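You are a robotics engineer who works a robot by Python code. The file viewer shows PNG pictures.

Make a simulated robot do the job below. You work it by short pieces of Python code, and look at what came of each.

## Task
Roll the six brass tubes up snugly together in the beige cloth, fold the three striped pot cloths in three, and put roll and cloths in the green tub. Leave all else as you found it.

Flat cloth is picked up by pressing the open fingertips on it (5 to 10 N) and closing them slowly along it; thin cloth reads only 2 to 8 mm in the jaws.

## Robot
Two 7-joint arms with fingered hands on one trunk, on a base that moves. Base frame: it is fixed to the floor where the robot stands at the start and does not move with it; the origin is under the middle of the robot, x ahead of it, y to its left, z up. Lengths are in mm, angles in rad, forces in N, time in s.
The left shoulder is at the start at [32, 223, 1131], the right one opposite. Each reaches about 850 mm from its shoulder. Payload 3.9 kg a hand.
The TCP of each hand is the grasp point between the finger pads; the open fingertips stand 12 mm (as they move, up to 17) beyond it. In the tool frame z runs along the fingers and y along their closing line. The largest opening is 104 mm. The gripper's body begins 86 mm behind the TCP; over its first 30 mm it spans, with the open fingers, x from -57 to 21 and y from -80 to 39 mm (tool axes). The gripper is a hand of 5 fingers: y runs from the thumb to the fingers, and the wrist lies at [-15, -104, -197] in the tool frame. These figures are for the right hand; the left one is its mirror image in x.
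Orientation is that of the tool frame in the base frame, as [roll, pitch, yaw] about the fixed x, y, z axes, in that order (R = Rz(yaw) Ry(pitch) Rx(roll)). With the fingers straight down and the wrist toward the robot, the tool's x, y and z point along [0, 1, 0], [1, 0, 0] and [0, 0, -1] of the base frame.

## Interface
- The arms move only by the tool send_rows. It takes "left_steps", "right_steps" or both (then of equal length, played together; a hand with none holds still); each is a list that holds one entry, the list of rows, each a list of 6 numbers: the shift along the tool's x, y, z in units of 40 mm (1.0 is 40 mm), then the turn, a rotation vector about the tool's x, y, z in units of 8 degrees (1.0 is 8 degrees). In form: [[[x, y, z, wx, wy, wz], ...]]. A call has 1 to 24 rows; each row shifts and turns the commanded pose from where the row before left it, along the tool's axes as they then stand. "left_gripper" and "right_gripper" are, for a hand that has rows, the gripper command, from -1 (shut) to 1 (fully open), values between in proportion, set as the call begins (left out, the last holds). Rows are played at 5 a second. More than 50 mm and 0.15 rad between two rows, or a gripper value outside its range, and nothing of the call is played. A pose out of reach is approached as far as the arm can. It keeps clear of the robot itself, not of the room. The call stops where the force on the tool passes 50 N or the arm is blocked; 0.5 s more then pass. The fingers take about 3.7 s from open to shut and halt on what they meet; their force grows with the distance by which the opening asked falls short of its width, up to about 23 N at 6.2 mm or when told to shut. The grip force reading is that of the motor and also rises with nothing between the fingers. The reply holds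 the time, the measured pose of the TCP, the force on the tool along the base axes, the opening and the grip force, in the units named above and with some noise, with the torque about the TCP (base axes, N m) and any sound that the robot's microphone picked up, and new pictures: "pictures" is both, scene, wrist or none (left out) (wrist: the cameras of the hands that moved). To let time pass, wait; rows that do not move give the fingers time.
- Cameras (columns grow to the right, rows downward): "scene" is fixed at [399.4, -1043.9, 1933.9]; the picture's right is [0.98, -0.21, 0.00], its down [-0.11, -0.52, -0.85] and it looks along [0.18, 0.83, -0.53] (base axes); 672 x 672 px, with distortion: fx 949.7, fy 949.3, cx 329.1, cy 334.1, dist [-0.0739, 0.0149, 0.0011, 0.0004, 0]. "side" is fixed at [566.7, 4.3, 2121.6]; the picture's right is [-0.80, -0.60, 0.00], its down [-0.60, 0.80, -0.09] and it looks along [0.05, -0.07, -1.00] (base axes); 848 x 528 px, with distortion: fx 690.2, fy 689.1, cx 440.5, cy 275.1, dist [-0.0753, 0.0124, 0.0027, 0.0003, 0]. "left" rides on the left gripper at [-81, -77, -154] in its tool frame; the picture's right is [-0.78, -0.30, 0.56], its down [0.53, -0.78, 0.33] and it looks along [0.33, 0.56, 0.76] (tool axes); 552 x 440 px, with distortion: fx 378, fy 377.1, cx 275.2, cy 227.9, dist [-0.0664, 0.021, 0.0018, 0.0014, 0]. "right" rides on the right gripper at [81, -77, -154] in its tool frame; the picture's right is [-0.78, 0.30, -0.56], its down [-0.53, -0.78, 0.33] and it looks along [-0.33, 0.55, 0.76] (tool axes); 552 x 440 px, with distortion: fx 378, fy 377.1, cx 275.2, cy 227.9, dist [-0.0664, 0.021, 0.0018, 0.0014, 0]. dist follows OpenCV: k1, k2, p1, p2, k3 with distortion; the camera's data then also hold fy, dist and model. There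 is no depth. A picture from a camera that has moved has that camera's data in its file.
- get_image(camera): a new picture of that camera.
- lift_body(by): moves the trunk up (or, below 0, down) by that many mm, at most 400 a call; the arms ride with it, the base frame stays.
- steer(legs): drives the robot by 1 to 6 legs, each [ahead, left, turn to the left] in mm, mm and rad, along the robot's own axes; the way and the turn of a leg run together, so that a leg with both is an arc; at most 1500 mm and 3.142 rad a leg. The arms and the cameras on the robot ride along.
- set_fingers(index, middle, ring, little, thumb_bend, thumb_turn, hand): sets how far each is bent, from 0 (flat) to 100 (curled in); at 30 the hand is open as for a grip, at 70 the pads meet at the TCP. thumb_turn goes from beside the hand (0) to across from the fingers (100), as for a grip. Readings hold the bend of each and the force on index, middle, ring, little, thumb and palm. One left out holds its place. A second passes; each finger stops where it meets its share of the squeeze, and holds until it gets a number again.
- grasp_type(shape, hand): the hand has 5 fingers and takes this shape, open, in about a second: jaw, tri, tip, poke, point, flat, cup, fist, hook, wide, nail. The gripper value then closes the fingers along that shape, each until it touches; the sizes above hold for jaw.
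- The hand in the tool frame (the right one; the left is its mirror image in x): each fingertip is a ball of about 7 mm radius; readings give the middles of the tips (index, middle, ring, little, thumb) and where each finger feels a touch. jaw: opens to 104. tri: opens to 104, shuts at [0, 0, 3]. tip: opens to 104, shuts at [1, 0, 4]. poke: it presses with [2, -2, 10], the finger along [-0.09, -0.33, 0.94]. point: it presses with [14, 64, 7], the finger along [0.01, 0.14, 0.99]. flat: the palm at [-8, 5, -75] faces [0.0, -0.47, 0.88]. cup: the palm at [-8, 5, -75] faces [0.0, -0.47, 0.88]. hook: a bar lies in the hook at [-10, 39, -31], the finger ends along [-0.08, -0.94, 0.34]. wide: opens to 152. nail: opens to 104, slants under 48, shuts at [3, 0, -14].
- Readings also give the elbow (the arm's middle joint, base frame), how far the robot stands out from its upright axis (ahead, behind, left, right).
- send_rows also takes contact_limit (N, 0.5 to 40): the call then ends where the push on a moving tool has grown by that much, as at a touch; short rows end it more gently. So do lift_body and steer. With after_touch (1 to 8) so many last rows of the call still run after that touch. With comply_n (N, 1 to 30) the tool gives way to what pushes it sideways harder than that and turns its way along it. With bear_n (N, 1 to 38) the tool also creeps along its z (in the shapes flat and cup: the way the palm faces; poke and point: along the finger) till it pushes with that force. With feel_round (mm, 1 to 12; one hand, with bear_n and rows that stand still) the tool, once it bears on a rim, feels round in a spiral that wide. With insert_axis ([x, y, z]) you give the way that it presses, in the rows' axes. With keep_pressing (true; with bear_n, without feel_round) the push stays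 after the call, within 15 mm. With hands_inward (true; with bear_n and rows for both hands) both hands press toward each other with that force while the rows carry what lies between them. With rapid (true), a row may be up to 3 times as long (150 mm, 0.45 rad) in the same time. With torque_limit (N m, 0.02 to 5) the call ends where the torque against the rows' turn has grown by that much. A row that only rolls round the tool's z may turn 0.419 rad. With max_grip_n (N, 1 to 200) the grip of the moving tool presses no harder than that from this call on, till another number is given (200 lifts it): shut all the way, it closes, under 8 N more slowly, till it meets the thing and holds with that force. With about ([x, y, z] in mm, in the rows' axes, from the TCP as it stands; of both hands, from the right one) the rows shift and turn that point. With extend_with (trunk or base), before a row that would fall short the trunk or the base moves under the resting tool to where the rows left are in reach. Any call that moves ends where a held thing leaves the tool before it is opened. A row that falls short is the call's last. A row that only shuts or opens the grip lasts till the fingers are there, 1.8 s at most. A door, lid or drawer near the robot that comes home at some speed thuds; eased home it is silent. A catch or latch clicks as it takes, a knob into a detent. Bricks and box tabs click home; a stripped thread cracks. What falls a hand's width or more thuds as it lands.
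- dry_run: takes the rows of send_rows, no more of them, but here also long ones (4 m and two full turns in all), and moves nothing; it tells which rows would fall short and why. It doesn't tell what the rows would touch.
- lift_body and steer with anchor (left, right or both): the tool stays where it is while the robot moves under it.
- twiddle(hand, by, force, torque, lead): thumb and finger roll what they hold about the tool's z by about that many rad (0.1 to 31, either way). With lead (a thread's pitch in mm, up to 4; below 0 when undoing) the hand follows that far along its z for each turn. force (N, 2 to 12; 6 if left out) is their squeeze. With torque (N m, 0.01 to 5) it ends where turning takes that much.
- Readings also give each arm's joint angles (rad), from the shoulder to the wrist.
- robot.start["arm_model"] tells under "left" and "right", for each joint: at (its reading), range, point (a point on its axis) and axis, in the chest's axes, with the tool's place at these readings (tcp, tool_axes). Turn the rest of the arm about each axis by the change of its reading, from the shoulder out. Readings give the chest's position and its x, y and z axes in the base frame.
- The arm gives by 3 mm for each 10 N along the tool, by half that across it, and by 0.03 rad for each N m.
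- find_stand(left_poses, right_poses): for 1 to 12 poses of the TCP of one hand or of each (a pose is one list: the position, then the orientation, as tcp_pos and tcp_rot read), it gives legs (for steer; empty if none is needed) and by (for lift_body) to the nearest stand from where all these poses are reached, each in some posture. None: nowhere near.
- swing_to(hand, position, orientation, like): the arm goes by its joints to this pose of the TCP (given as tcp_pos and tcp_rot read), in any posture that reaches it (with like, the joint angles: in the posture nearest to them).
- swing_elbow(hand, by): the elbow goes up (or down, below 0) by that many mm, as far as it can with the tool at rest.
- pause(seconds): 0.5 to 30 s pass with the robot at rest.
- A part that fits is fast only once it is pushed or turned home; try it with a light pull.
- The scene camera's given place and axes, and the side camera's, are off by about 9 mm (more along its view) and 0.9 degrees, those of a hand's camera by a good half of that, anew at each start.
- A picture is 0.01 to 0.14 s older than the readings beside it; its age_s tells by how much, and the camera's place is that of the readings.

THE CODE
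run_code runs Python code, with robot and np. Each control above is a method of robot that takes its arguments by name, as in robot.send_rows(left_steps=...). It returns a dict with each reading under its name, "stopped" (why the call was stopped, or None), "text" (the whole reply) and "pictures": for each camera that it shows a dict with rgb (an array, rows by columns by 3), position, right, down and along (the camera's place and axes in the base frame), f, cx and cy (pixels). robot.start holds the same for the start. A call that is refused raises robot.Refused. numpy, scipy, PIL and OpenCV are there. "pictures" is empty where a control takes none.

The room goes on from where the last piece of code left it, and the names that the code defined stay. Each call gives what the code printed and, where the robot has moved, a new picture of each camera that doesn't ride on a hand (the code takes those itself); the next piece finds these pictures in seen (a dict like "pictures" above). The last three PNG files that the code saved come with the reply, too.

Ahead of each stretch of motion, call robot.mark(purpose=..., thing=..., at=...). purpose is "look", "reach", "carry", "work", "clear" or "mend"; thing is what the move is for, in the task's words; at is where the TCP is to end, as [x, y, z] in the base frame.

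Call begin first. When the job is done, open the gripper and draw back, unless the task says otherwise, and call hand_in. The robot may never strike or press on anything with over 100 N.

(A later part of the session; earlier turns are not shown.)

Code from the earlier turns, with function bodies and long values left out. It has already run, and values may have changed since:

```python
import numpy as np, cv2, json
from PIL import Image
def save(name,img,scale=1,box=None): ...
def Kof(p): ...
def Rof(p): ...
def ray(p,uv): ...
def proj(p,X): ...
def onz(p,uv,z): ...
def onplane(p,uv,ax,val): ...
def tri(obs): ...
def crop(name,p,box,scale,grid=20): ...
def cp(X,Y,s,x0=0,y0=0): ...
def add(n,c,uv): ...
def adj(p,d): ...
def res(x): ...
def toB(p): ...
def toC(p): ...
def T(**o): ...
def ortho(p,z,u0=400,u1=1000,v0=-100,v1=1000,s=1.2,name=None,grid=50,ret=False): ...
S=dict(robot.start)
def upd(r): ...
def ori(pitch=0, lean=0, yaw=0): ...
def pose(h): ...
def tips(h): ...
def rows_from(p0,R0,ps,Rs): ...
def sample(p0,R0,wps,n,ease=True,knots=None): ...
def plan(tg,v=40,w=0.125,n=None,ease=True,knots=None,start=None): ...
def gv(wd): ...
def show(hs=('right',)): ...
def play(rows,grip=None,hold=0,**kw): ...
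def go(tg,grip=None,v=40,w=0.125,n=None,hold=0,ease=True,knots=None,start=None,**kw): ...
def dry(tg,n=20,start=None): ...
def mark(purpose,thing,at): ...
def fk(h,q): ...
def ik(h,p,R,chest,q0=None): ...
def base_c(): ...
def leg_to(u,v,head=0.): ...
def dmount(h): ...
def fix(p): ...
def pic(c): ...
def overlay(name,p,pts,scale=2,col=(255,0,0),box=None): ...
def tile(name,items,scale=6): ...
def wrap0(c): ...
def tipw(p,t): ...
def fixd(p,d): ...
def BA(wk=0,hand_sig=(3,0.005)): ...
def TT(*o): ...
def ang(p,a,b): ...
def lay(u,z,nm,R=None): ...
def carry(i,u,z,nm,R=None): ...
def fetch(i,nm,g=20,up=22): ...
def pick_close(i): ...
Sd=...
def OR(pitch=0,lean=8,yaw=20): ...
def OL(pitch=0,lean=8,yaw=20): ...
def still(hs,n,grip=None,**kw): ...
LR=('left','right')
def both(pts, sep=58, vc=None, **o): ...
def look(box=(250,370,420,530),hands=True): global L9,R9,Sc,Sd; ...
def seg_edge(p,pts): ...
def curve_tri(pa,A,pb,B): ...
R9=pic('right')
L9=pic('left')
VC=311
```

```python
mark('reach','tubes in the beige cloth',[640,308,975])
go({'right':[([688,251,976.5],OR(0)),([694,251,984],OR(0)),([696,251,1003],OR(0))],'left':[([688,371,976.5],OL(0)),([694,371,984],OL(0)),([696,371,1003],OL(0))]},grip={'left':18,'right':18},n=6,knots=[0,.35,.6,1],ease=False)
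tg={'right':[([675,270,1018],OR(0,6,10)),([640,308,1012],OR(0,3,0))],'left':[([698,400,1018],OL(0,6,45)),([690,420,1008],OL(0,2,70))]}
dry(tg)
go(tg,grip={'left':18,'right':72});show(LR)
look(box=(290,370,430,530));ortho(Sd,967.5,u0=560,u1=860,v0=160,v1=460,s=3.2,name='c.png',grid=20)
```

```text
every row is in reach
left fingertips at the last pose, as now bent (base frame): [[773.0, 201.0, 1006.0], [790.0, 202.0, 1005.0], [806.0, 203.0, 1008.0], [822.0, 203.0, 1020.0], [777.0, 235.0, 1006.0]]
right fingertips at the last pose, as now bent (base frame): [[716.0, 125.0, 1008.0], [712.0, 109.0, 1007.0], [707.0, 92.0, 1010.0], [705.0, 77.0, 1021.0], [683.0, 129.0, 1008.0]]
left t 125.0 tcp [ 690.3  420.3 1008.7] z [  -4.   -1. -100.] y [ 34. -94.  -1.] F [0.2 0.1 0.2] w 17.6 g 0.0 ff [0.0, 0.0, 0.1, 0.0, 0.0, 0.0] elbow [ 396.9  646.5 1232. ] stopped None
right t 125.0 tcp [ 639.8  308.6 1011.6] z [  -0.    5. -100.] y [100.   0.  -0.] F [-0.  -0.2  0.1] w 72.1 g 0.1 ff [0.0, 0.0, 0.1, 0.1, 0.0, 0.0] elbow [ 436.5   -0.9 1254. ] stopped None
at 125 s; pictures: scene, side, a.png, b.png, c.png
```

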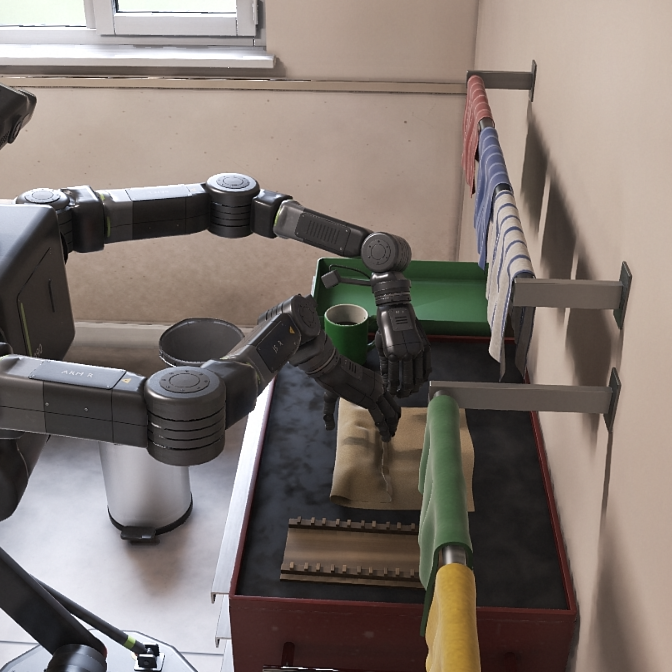

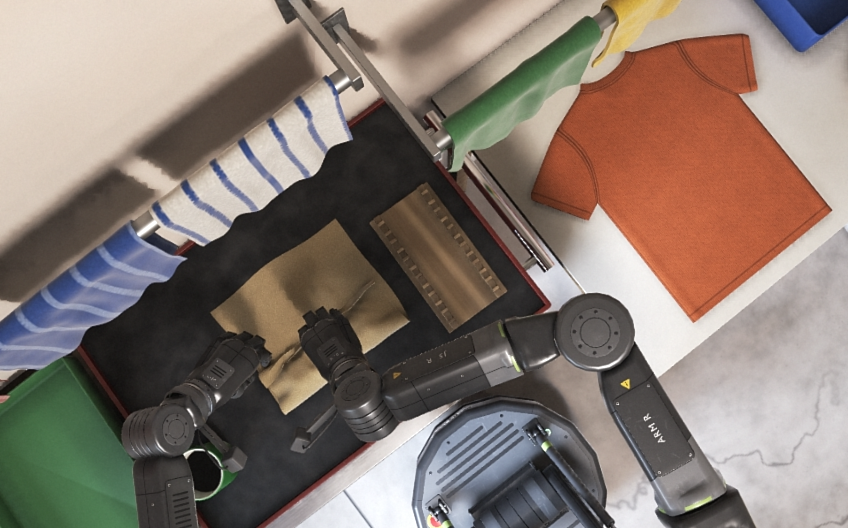

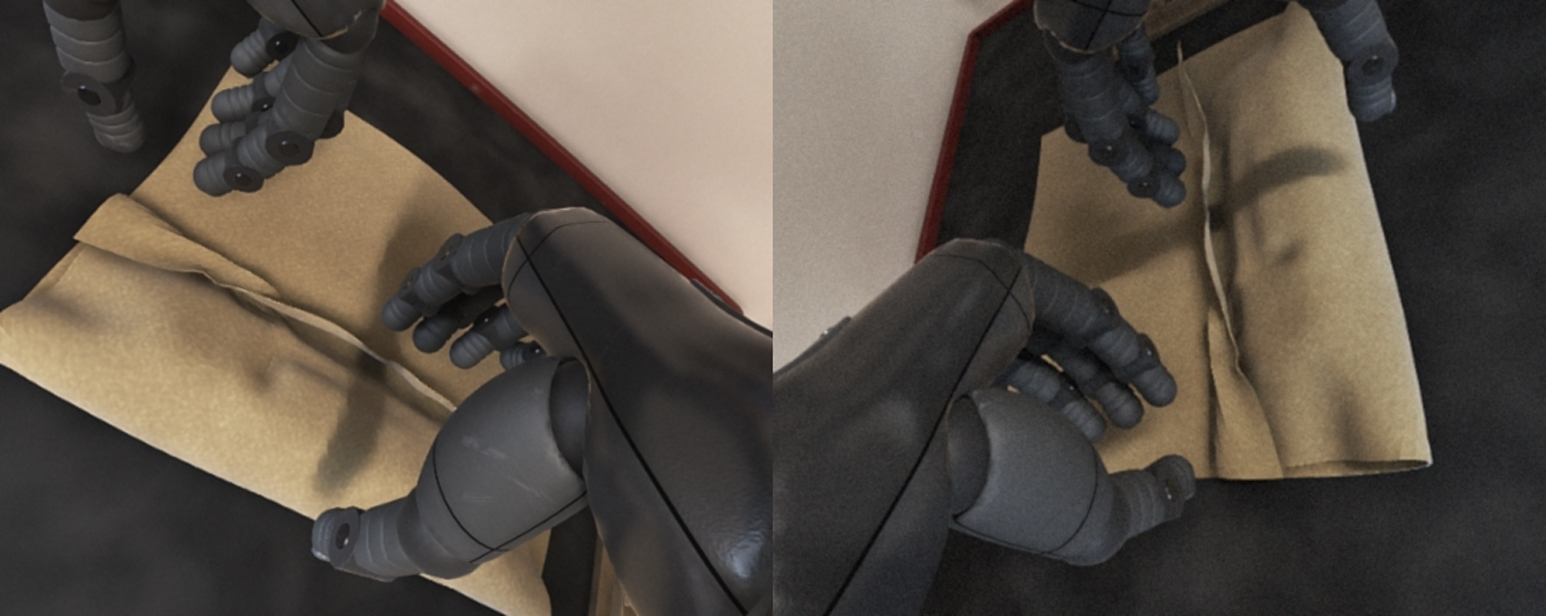

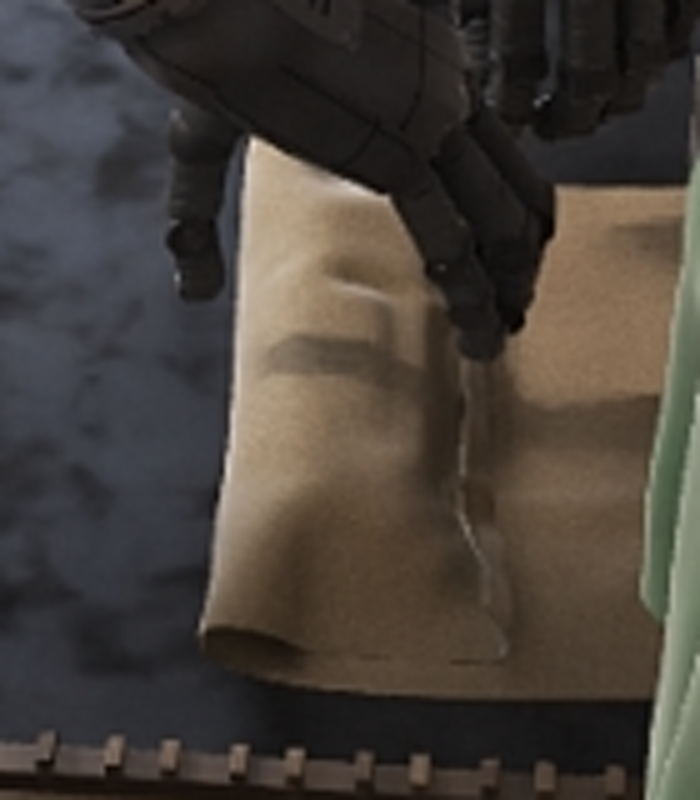

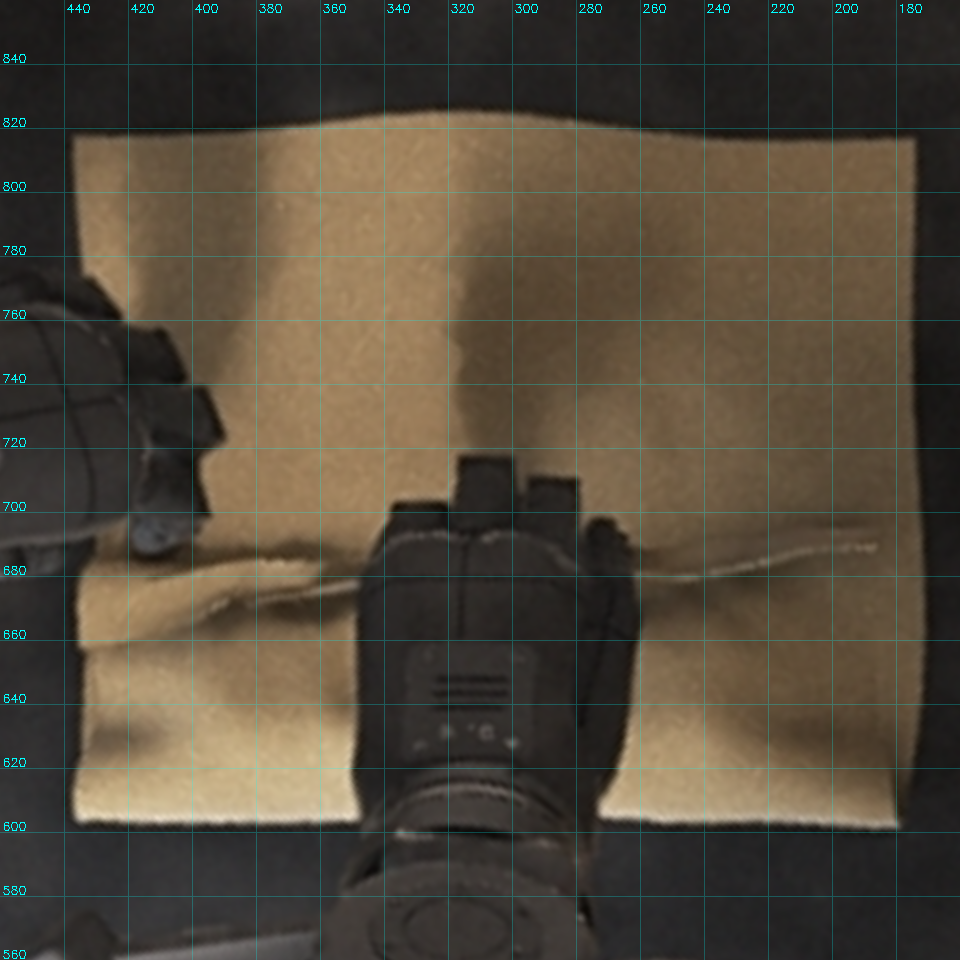

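```python
mark('work','squeeze the tubes together in the cloth',[626,312,975])
go({'right':[([643,312,995],OR(2,2,0)),([643,312,974.5],OR(2,2,0))]},grip={'right':85},n=5);show();print(tips('right'))
go({'right':[([633,312,974.8],OR(2,2,0))]},grip={'right':62},n=4,ease=False,max_grip_n=20);show();print(tips('right'))
look(box=(290,370,430,530));ortho(Sd,967.5,u0=560,u1=860,v0=160,v1=460,s=3.2,name='c.png',grid=20)
```

```text
right t 126.4 tcp [643.4 311.7 973.9] z [   3.    3. -100.] y [100.  -0.   3.] F [0.  0.  0.1] w 86.5 g 0.1 ff [0.0, 0.1, 0.0, 0.0, 0.0, 0.1] elbow [ 437.3    7.6 1231. ] stopped None
[[693.1 317.3 971.2]
 [693.  300.  970.1]
 [693.4 283.5 973.6]
 [693.3 267.4 988.6]
 [592.  312.3 969.5]]
right t 127.7 tcp [632.9 312.3 976.1] z [   4.    4. -100.] y [100.   0.   4.] F [-1.  -0.1  1.6] w 50.5 g 5.5 ff [0.0, 0.0, 0.0, 0.0, 0.2, 0.1] elbow [ 436.4    3.2 1231. ] stopped None
[[667.6 318.4 974.2]
 [667.8 302.  974.3]
 [668.3 284.6 976.2]
 [669.1 269.8 988.1]
 [607.1 313.2 972.6]]
at 128 s; pictures: scene, side, a.png, b.png, c.png
```

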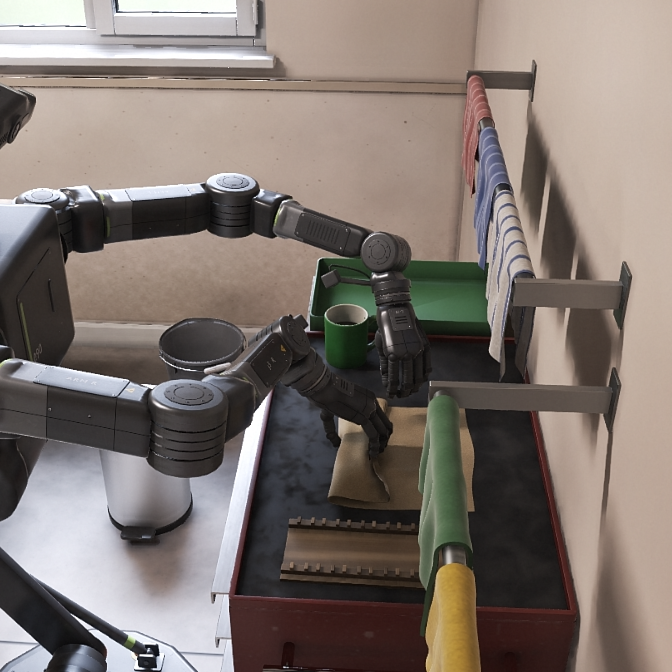

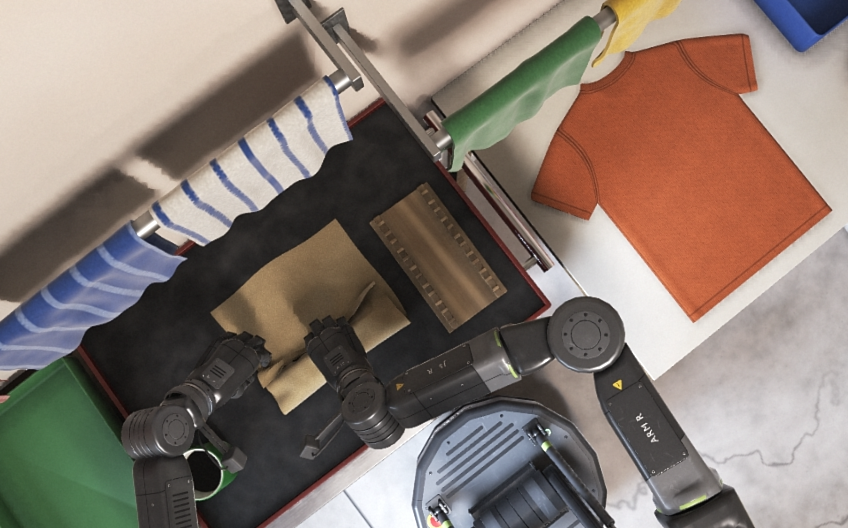

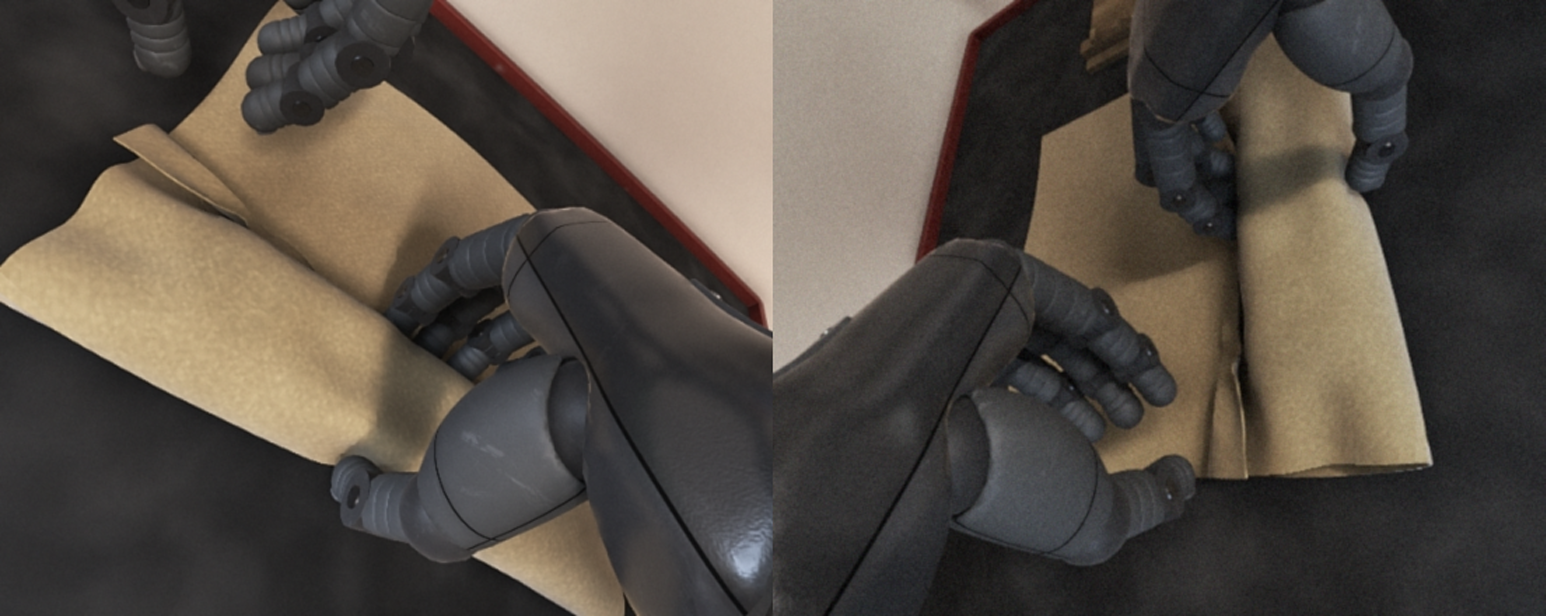

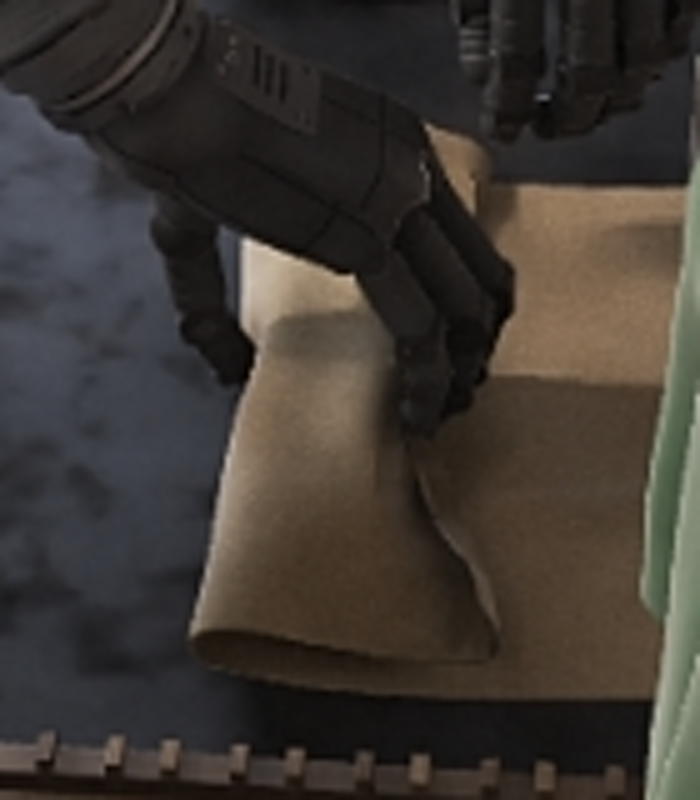

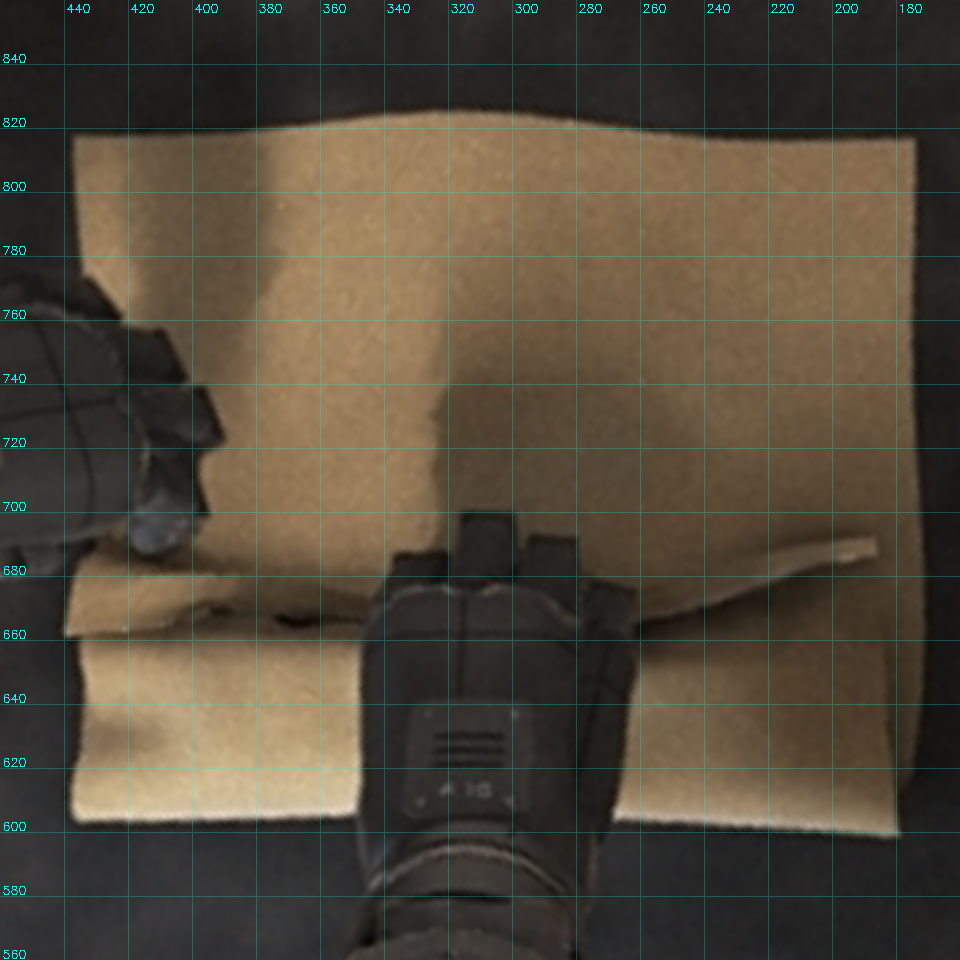

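```python
from scipy.ndimage import gaussian_filter, uniform_filter
def sweep(ps,u0,u1,v0,v1,z0,z1,dz=1.,s=1.5,wu=5,wv=25):
    zs=np.arange(z0,z1,dz);sc=[]
    pp=[]
    for p in ps:
        g=p['rgb'].astype(np.float32).mean(2);g=gaussian_filter(g,0.7)-gaussian_filter(g,4)
        q=dict(p);q['rgb']=g;pp.append(q)
    for z in zs:
        I=[ortho(q,z,u0,u1,v0,v1,s,grid=0,ret=True) for q in pp];tot=0
        f=lambda a:uniform_filter(a,(int(wu*s),int(wv*s)))
        for i in range(len(I)):
            for j in range(i): tot=tot+f(I[i]*I[j])/np.sqrt(f(I[i]**2)*f(I[j]**2)+1e-3)
        sc.append(tot)
    return zs,np.array(sc)
def profile(name,ps,u0,u1,vs,z0=950,z1=1015,w=24):
    ims=[]
    for v in vs:
        zs,sc=sweep(ps,u0,u1,v-w/2,v+w/2,z0,z1,wv=w)
        m=sc[:,::-1,sc.shape[2]//2][::-1]
        im=cv2.applyColorMap((np.clip(m/m.max(),0,1)*255).astype(np.uint8),cv2.COLORMAP_INFERNO)[:,:,::-1]
        im=cv2.resize(np.ascontiguousarray(im),(int((u1-u0)*5),int((z1-z0)*5)))
        for u in range(int(np.ceil(u0/10)*10),u1,10): cv2.putText(im,str(u),(int((u-u0)*5)-10,12),0,.35,(0,255,255),1);cv2.line(im,(int((u-u0)*5),14),(int((u-u0)*5),22),(0,255,255),1)
        for z in range(z0+10,z1,10): cv2.putText(im,str(z),(0,int((z1-z)*5)),0,.35,(0,255,255),1)
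        cv2.putText(im,'v=%d'%v,(40,40),0,.6,(255,255,255),1);ims.append(im)
    Image.fromarray(np.vstack(ims)).save(name)
profile('a.png',[R9,L9],580,740,[345,370,420])
crop('b.png',L9,(280,30,500,360),3,grid=0);crop('c.png',R9,(0,70,400,440),3,grid=0)
print(S['right_bend'],S['right_fingertips'])
```

```text
[48.0, 48.0, 49.0, 50.0, 54.0, 100.0] [[5.8, 34.6, 3.6], [-10.6, 34.8, 2.9], [-27.9, 35.3, 0.5], [-42.3, 36.5, -11.9], [0.9, -25.9, 2.4]]
at 128 s; pictures: a.png, b.png, c.png
```

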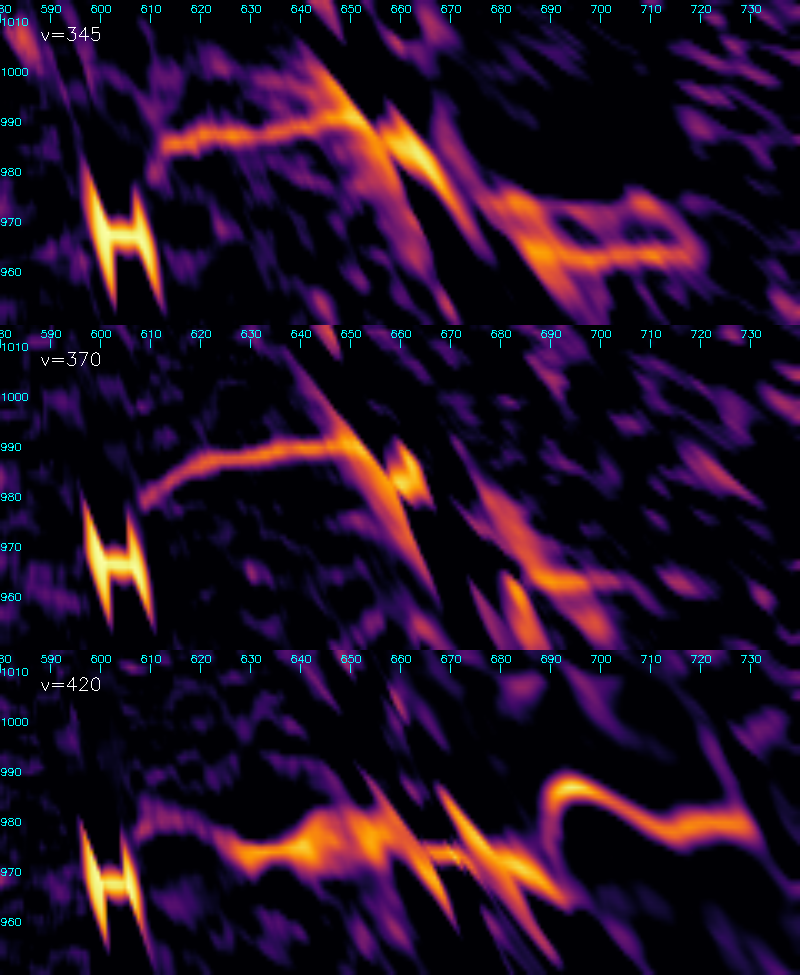

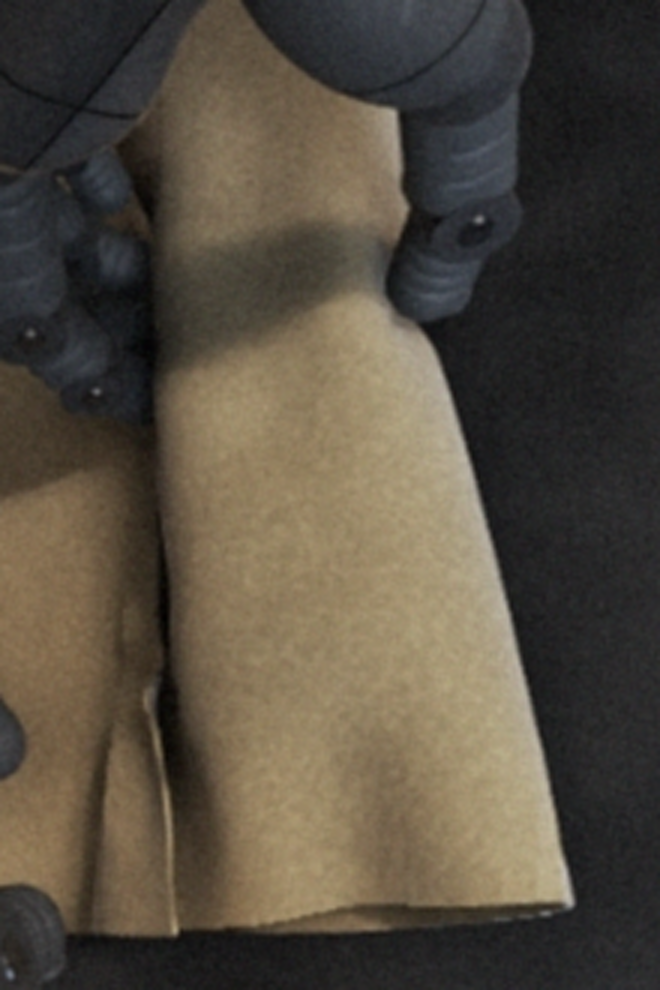

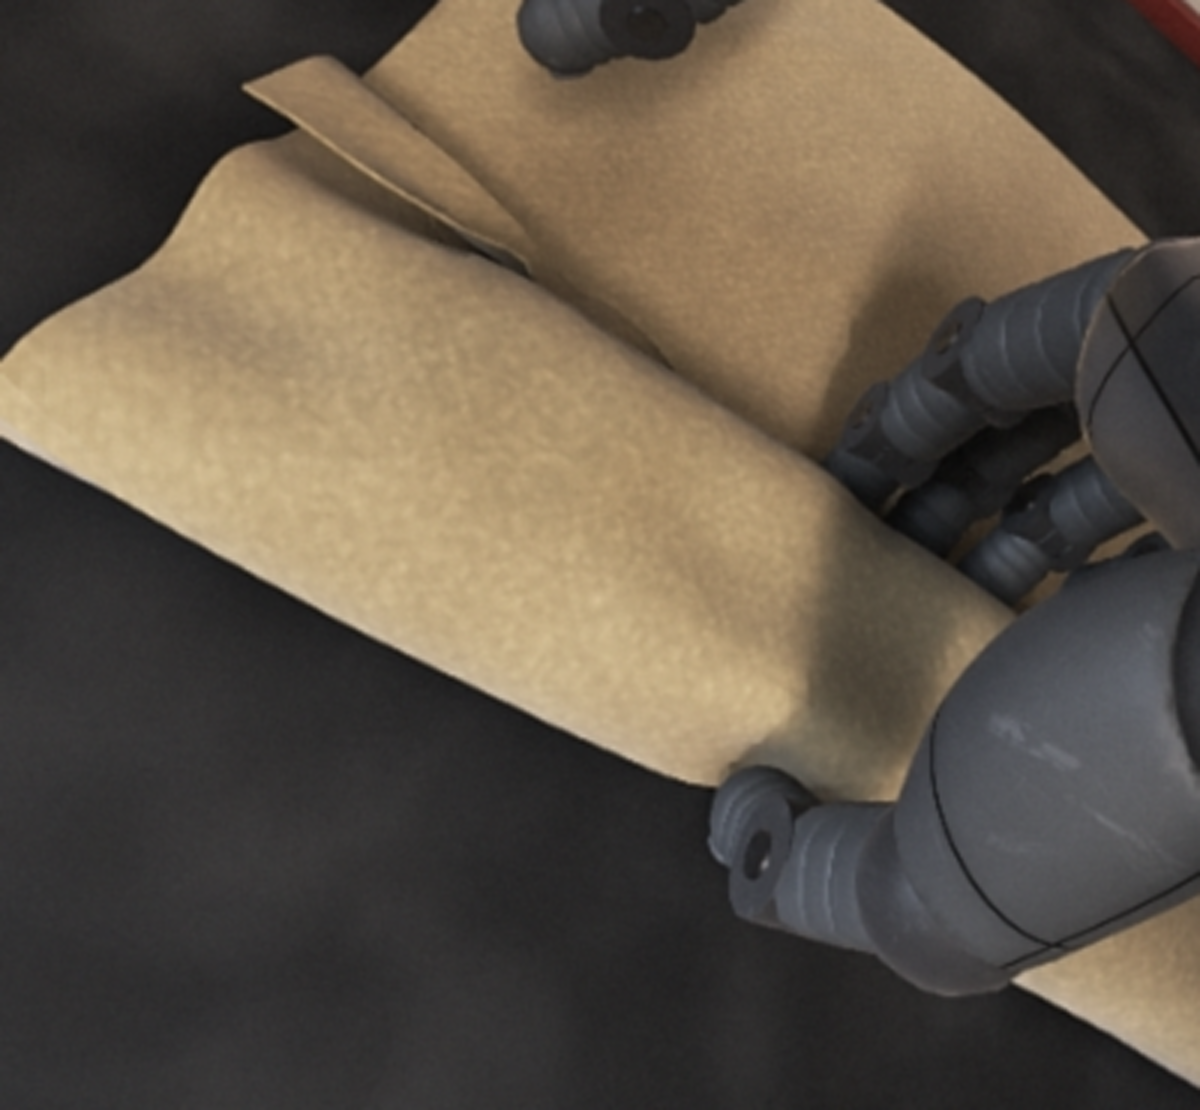

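```python
def at_tip(tipw,tipt,R): return np.array(tipw,float)-R@np.array(tipt,float)
mark('work','roll the tubes in the beige cloth',[645,312,985])
R=OR(-8,2,0);R2_=OR(-17,2,0)
go({'right':[(at_tip([668,301.5,973],[-10.6,32,3.5],R),R),(at_tip([668,301.5,972],[-10.6,29,3.8],R2_),R2_)]},grip={'right':51},n=7,max_grip_n=12);show();print(tips('right'),S['right_bend'])
look(box=(290,370,430,530));profile('c.png',[R9,L9],580,740,[345,370])
```

```text
right t 130.0 tcp [640.8 311.9 983.4] z [-30.   3. -95.] y [ 95.   0. -30.] F [-0.2 -0.1  0. ] w 51.1 g 0.0 ff [0.1, 0.1, 0.0, 0.0, 0.0, 0.1] elbow [ 439.    30.9 1235. ] stopped None
[[669.9 317.5 969.7]
 [669.4 301.  969.6]
 [671.6 283.7 972.3]
 [677.1 268.5 983.6]
 [607.4 312.2 990.7]] [50.0, 51.0, 51.0, 51.0, 50.0, 100.0]
at 130 s; pictures: scene, side, a.png, b.png, c.png
```

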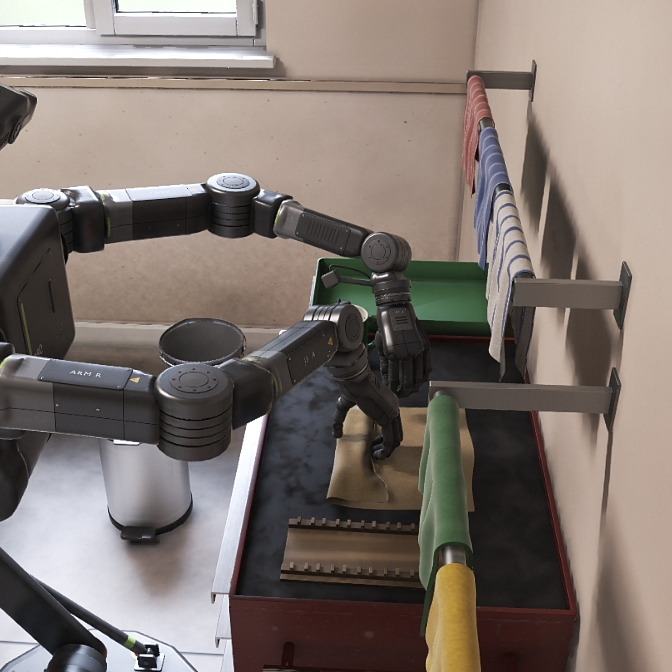

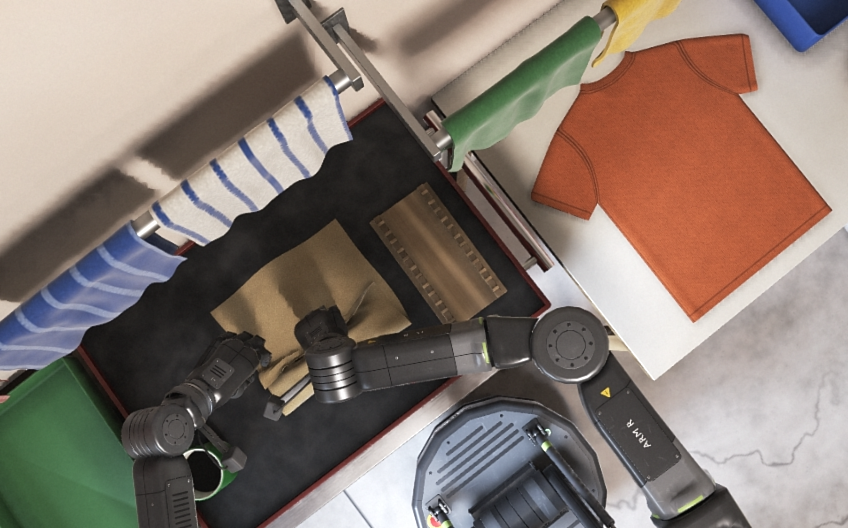

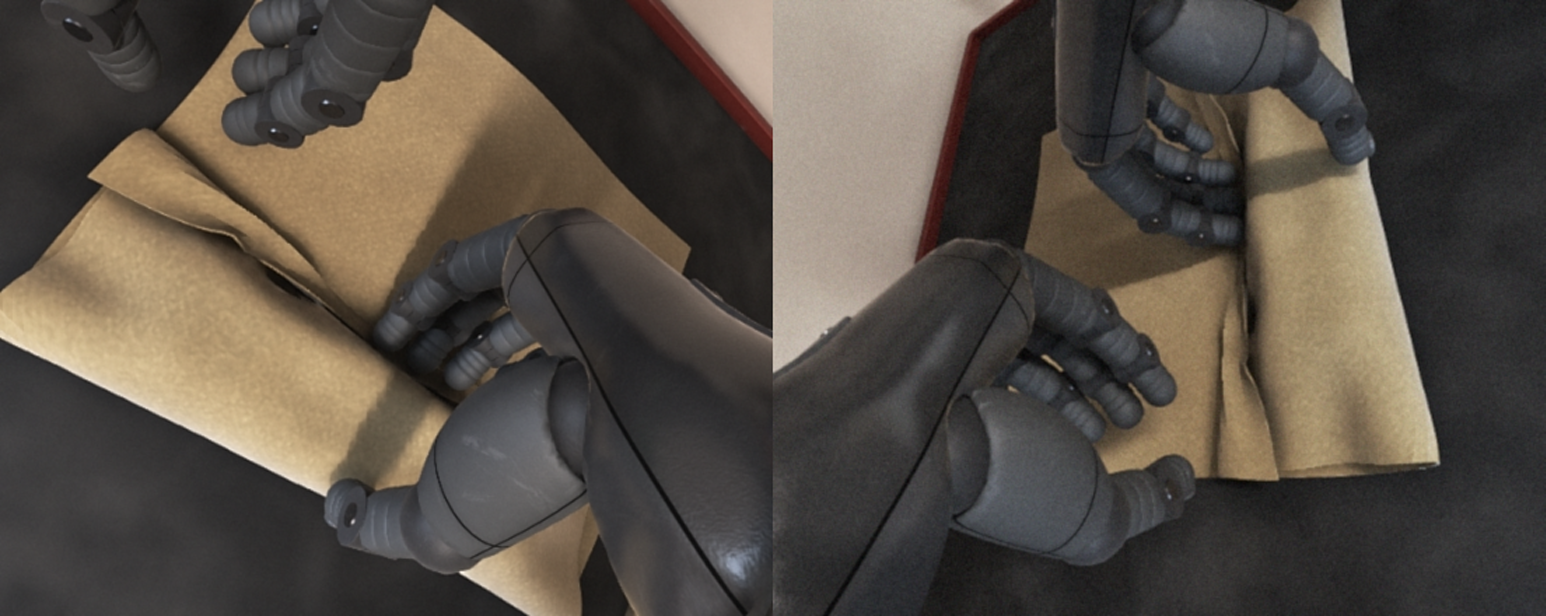

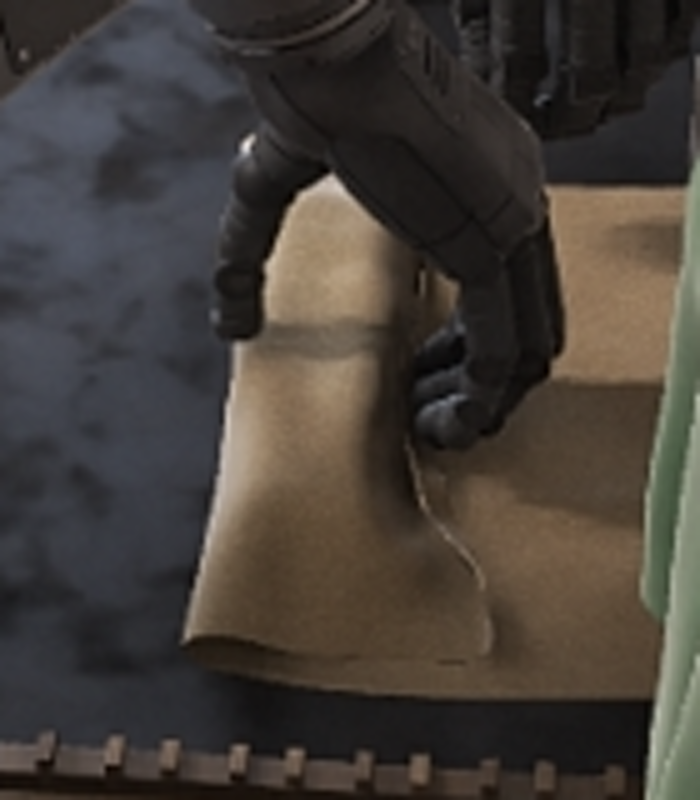

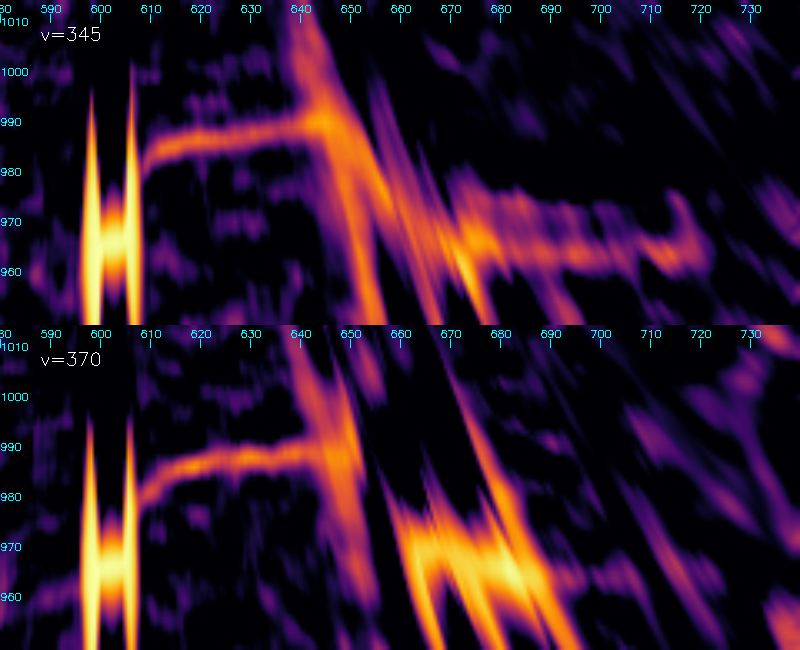

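```python
mark('mend','squeeze the tubes together in the cloth',[623,312,974])
Ra=OR(-8,2,0);Rb=OR(3,2,0)
go({'right':[(at_tip([669,301.5,971],[-10.6,40,3.8],Ra),Ra),(at_tip([670,301.5,971.6],[-10.6,40,3.8],Rb),Rb)]},grip={'right':66},n=5);show();print(tips('right'))
mark('work','squeeze the tubes together in the cloth',[623,312,974])
go({'right':[([622,312,973.8],OR(2,2,0))]},grip={'right':36},n=5,ease=False,hold=2,max_grip_n=14);show();print(tips('right'),S['right_bend'])
look(box=(290,370,430,530));profile('c.png',[R9,L9],580,740,[345,370])
```

```text
right t 131.3 tcp [630.7 311.7 973.6] z [   5.    3. -100.] y [100.  -0.   5.] F [ 0.1 -0.2  1.1] w 63.8 g 0.0 ff [0.1, 0.1, 0.0, 0.1, 0.9, 0.0] elbow [ 437.1    4.4 1234. ] stopped None
[[671.2 317.5 972.4]
 [670.  300.8 971.9]
 [671.4 283.2 974.4]
 [672.2 268.1 986.8]
 [590.9 312.3 968.4]]
right t 133.2 tcp [624.4 312.5 979.5] z [   5.    4. -100.] y [100.  -0.   5.] F [ 2.4 -0.1  8.6] w 42.4 g 5.3 ff [0.1, 0.0, 0.0, 0.0, 0.8, 0.0] elbow [ 436.7    2.3 1237. ] stopped None
[[654.9 318.9 977. ]
 [654.3 301.6 977. ]
 [650.3 285.1 978.4]
 [649.7 268.3 990.7]
 [596.9 312.6 974.9]] [53.0, 52.0, 56.0, 57.0, 55.0, 100.0]
at 133 s; pictures: scene, side, a.png, b.png, c.png
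```

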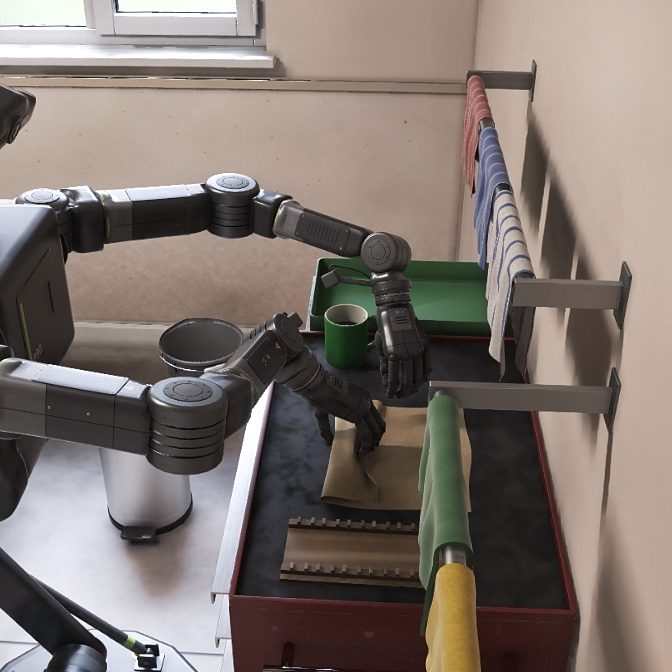

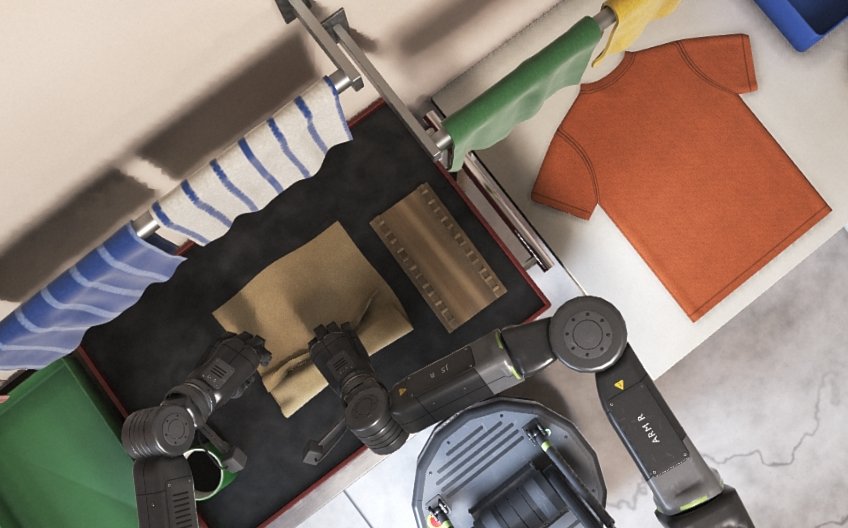

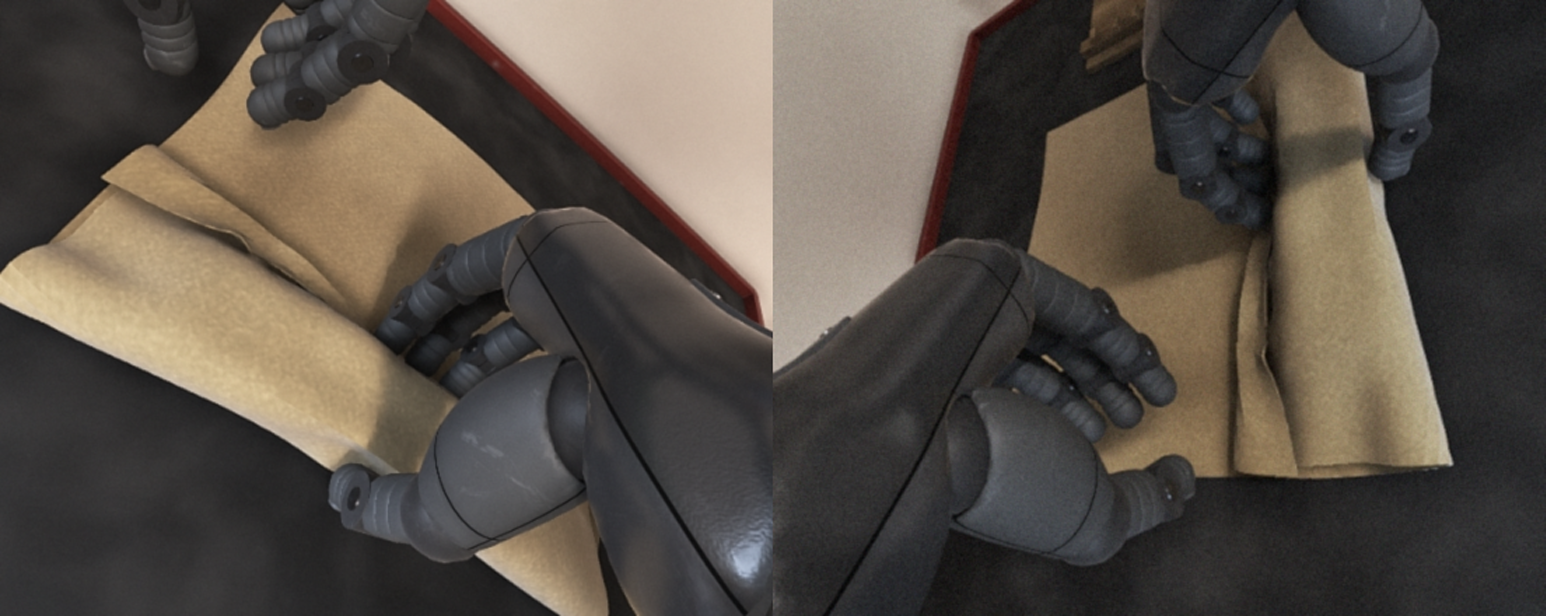

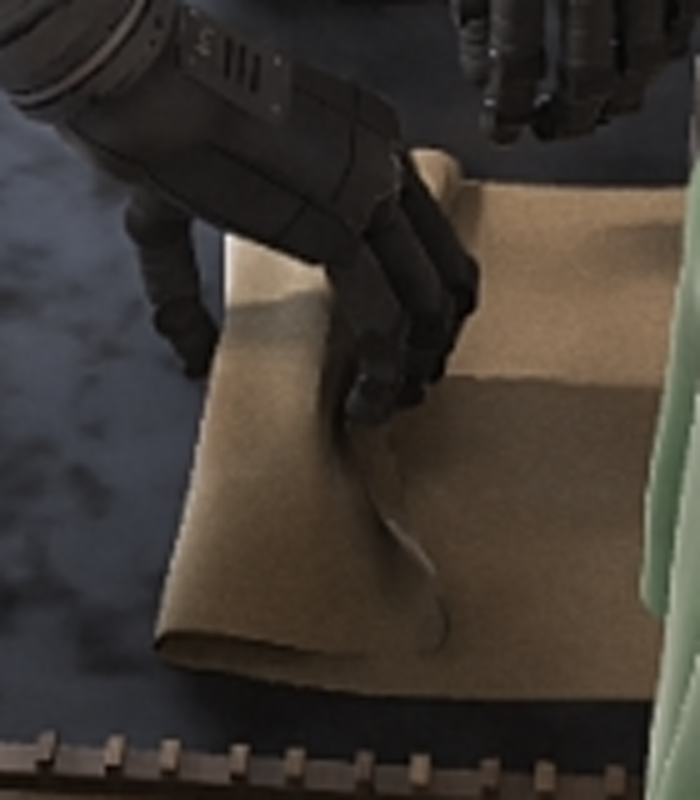

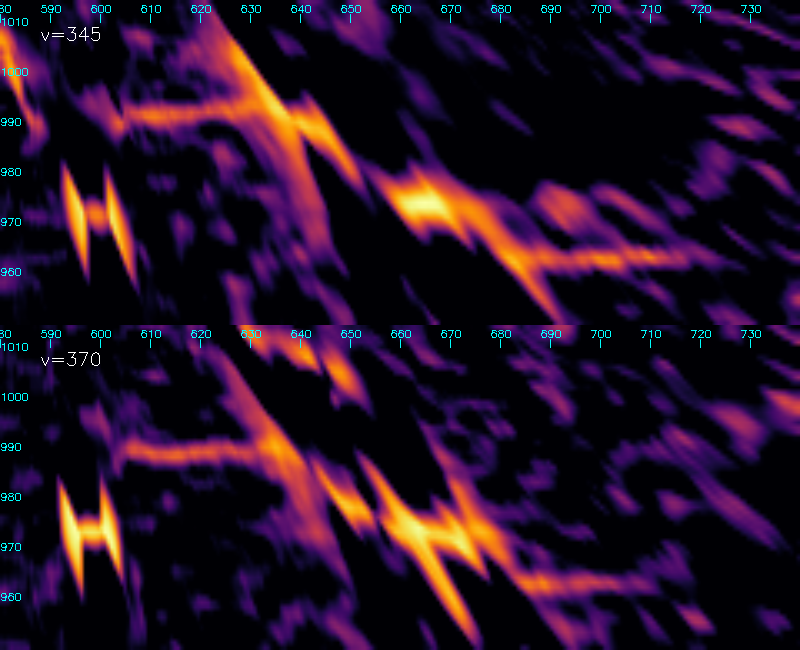

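```python
mark('work','roll the tubes in the beige cloth',[640,312,988])
st={'right':(np.array([622,312,973.8]),OR(2,2,0))}
Ra=OR(-10,2,0);Rb=OR(-24,2,0)
go({'right':[(at_tip([654,301.5,974.5],[-10.6,28,3.8],Ra),Ra),(at_tip([657,301.5,973],[-10.6,26,4],Rb),Rb)]},grip={'right':28},n=9,start=st,max_grip_n=5);show();print(tips('right'),S['right_bend'])
look(box=(290,370,430,530));profile('c.png',[R9,L9],580,740,[345,370])
```

```text
STOP stopped in row 9 (right hand): the held thing left the tool; the commanded pose is now the measured one
right t 135.5 tcp [635.2 312.6 987.3] z [-41.   3. -91.] y [ 91.  -0. -41.] F [ 0.5 -0.1  0.4] w 30.4 g 1.3 ff [0.1, 0.0, 0.0, 0.0, 0.0, 0.0] elbow [ 439.1   45.5 1236. ] stopped stopped in row 9 (right hand): the held thing left the tool; the commanded pose is now the measured one
[[653.9 318.8 975.3]
 [654.8 301.5 974.6]
 [652.5 286.1 978.5]
 [658.8 270.  988.1]
 [616.9 312.2 993.7]] [59.0, 58.0, 61.0, 61.0, 60.0, 100.0]
at 136 s; pictures: scene, side, a.png, b.png, c.png
```

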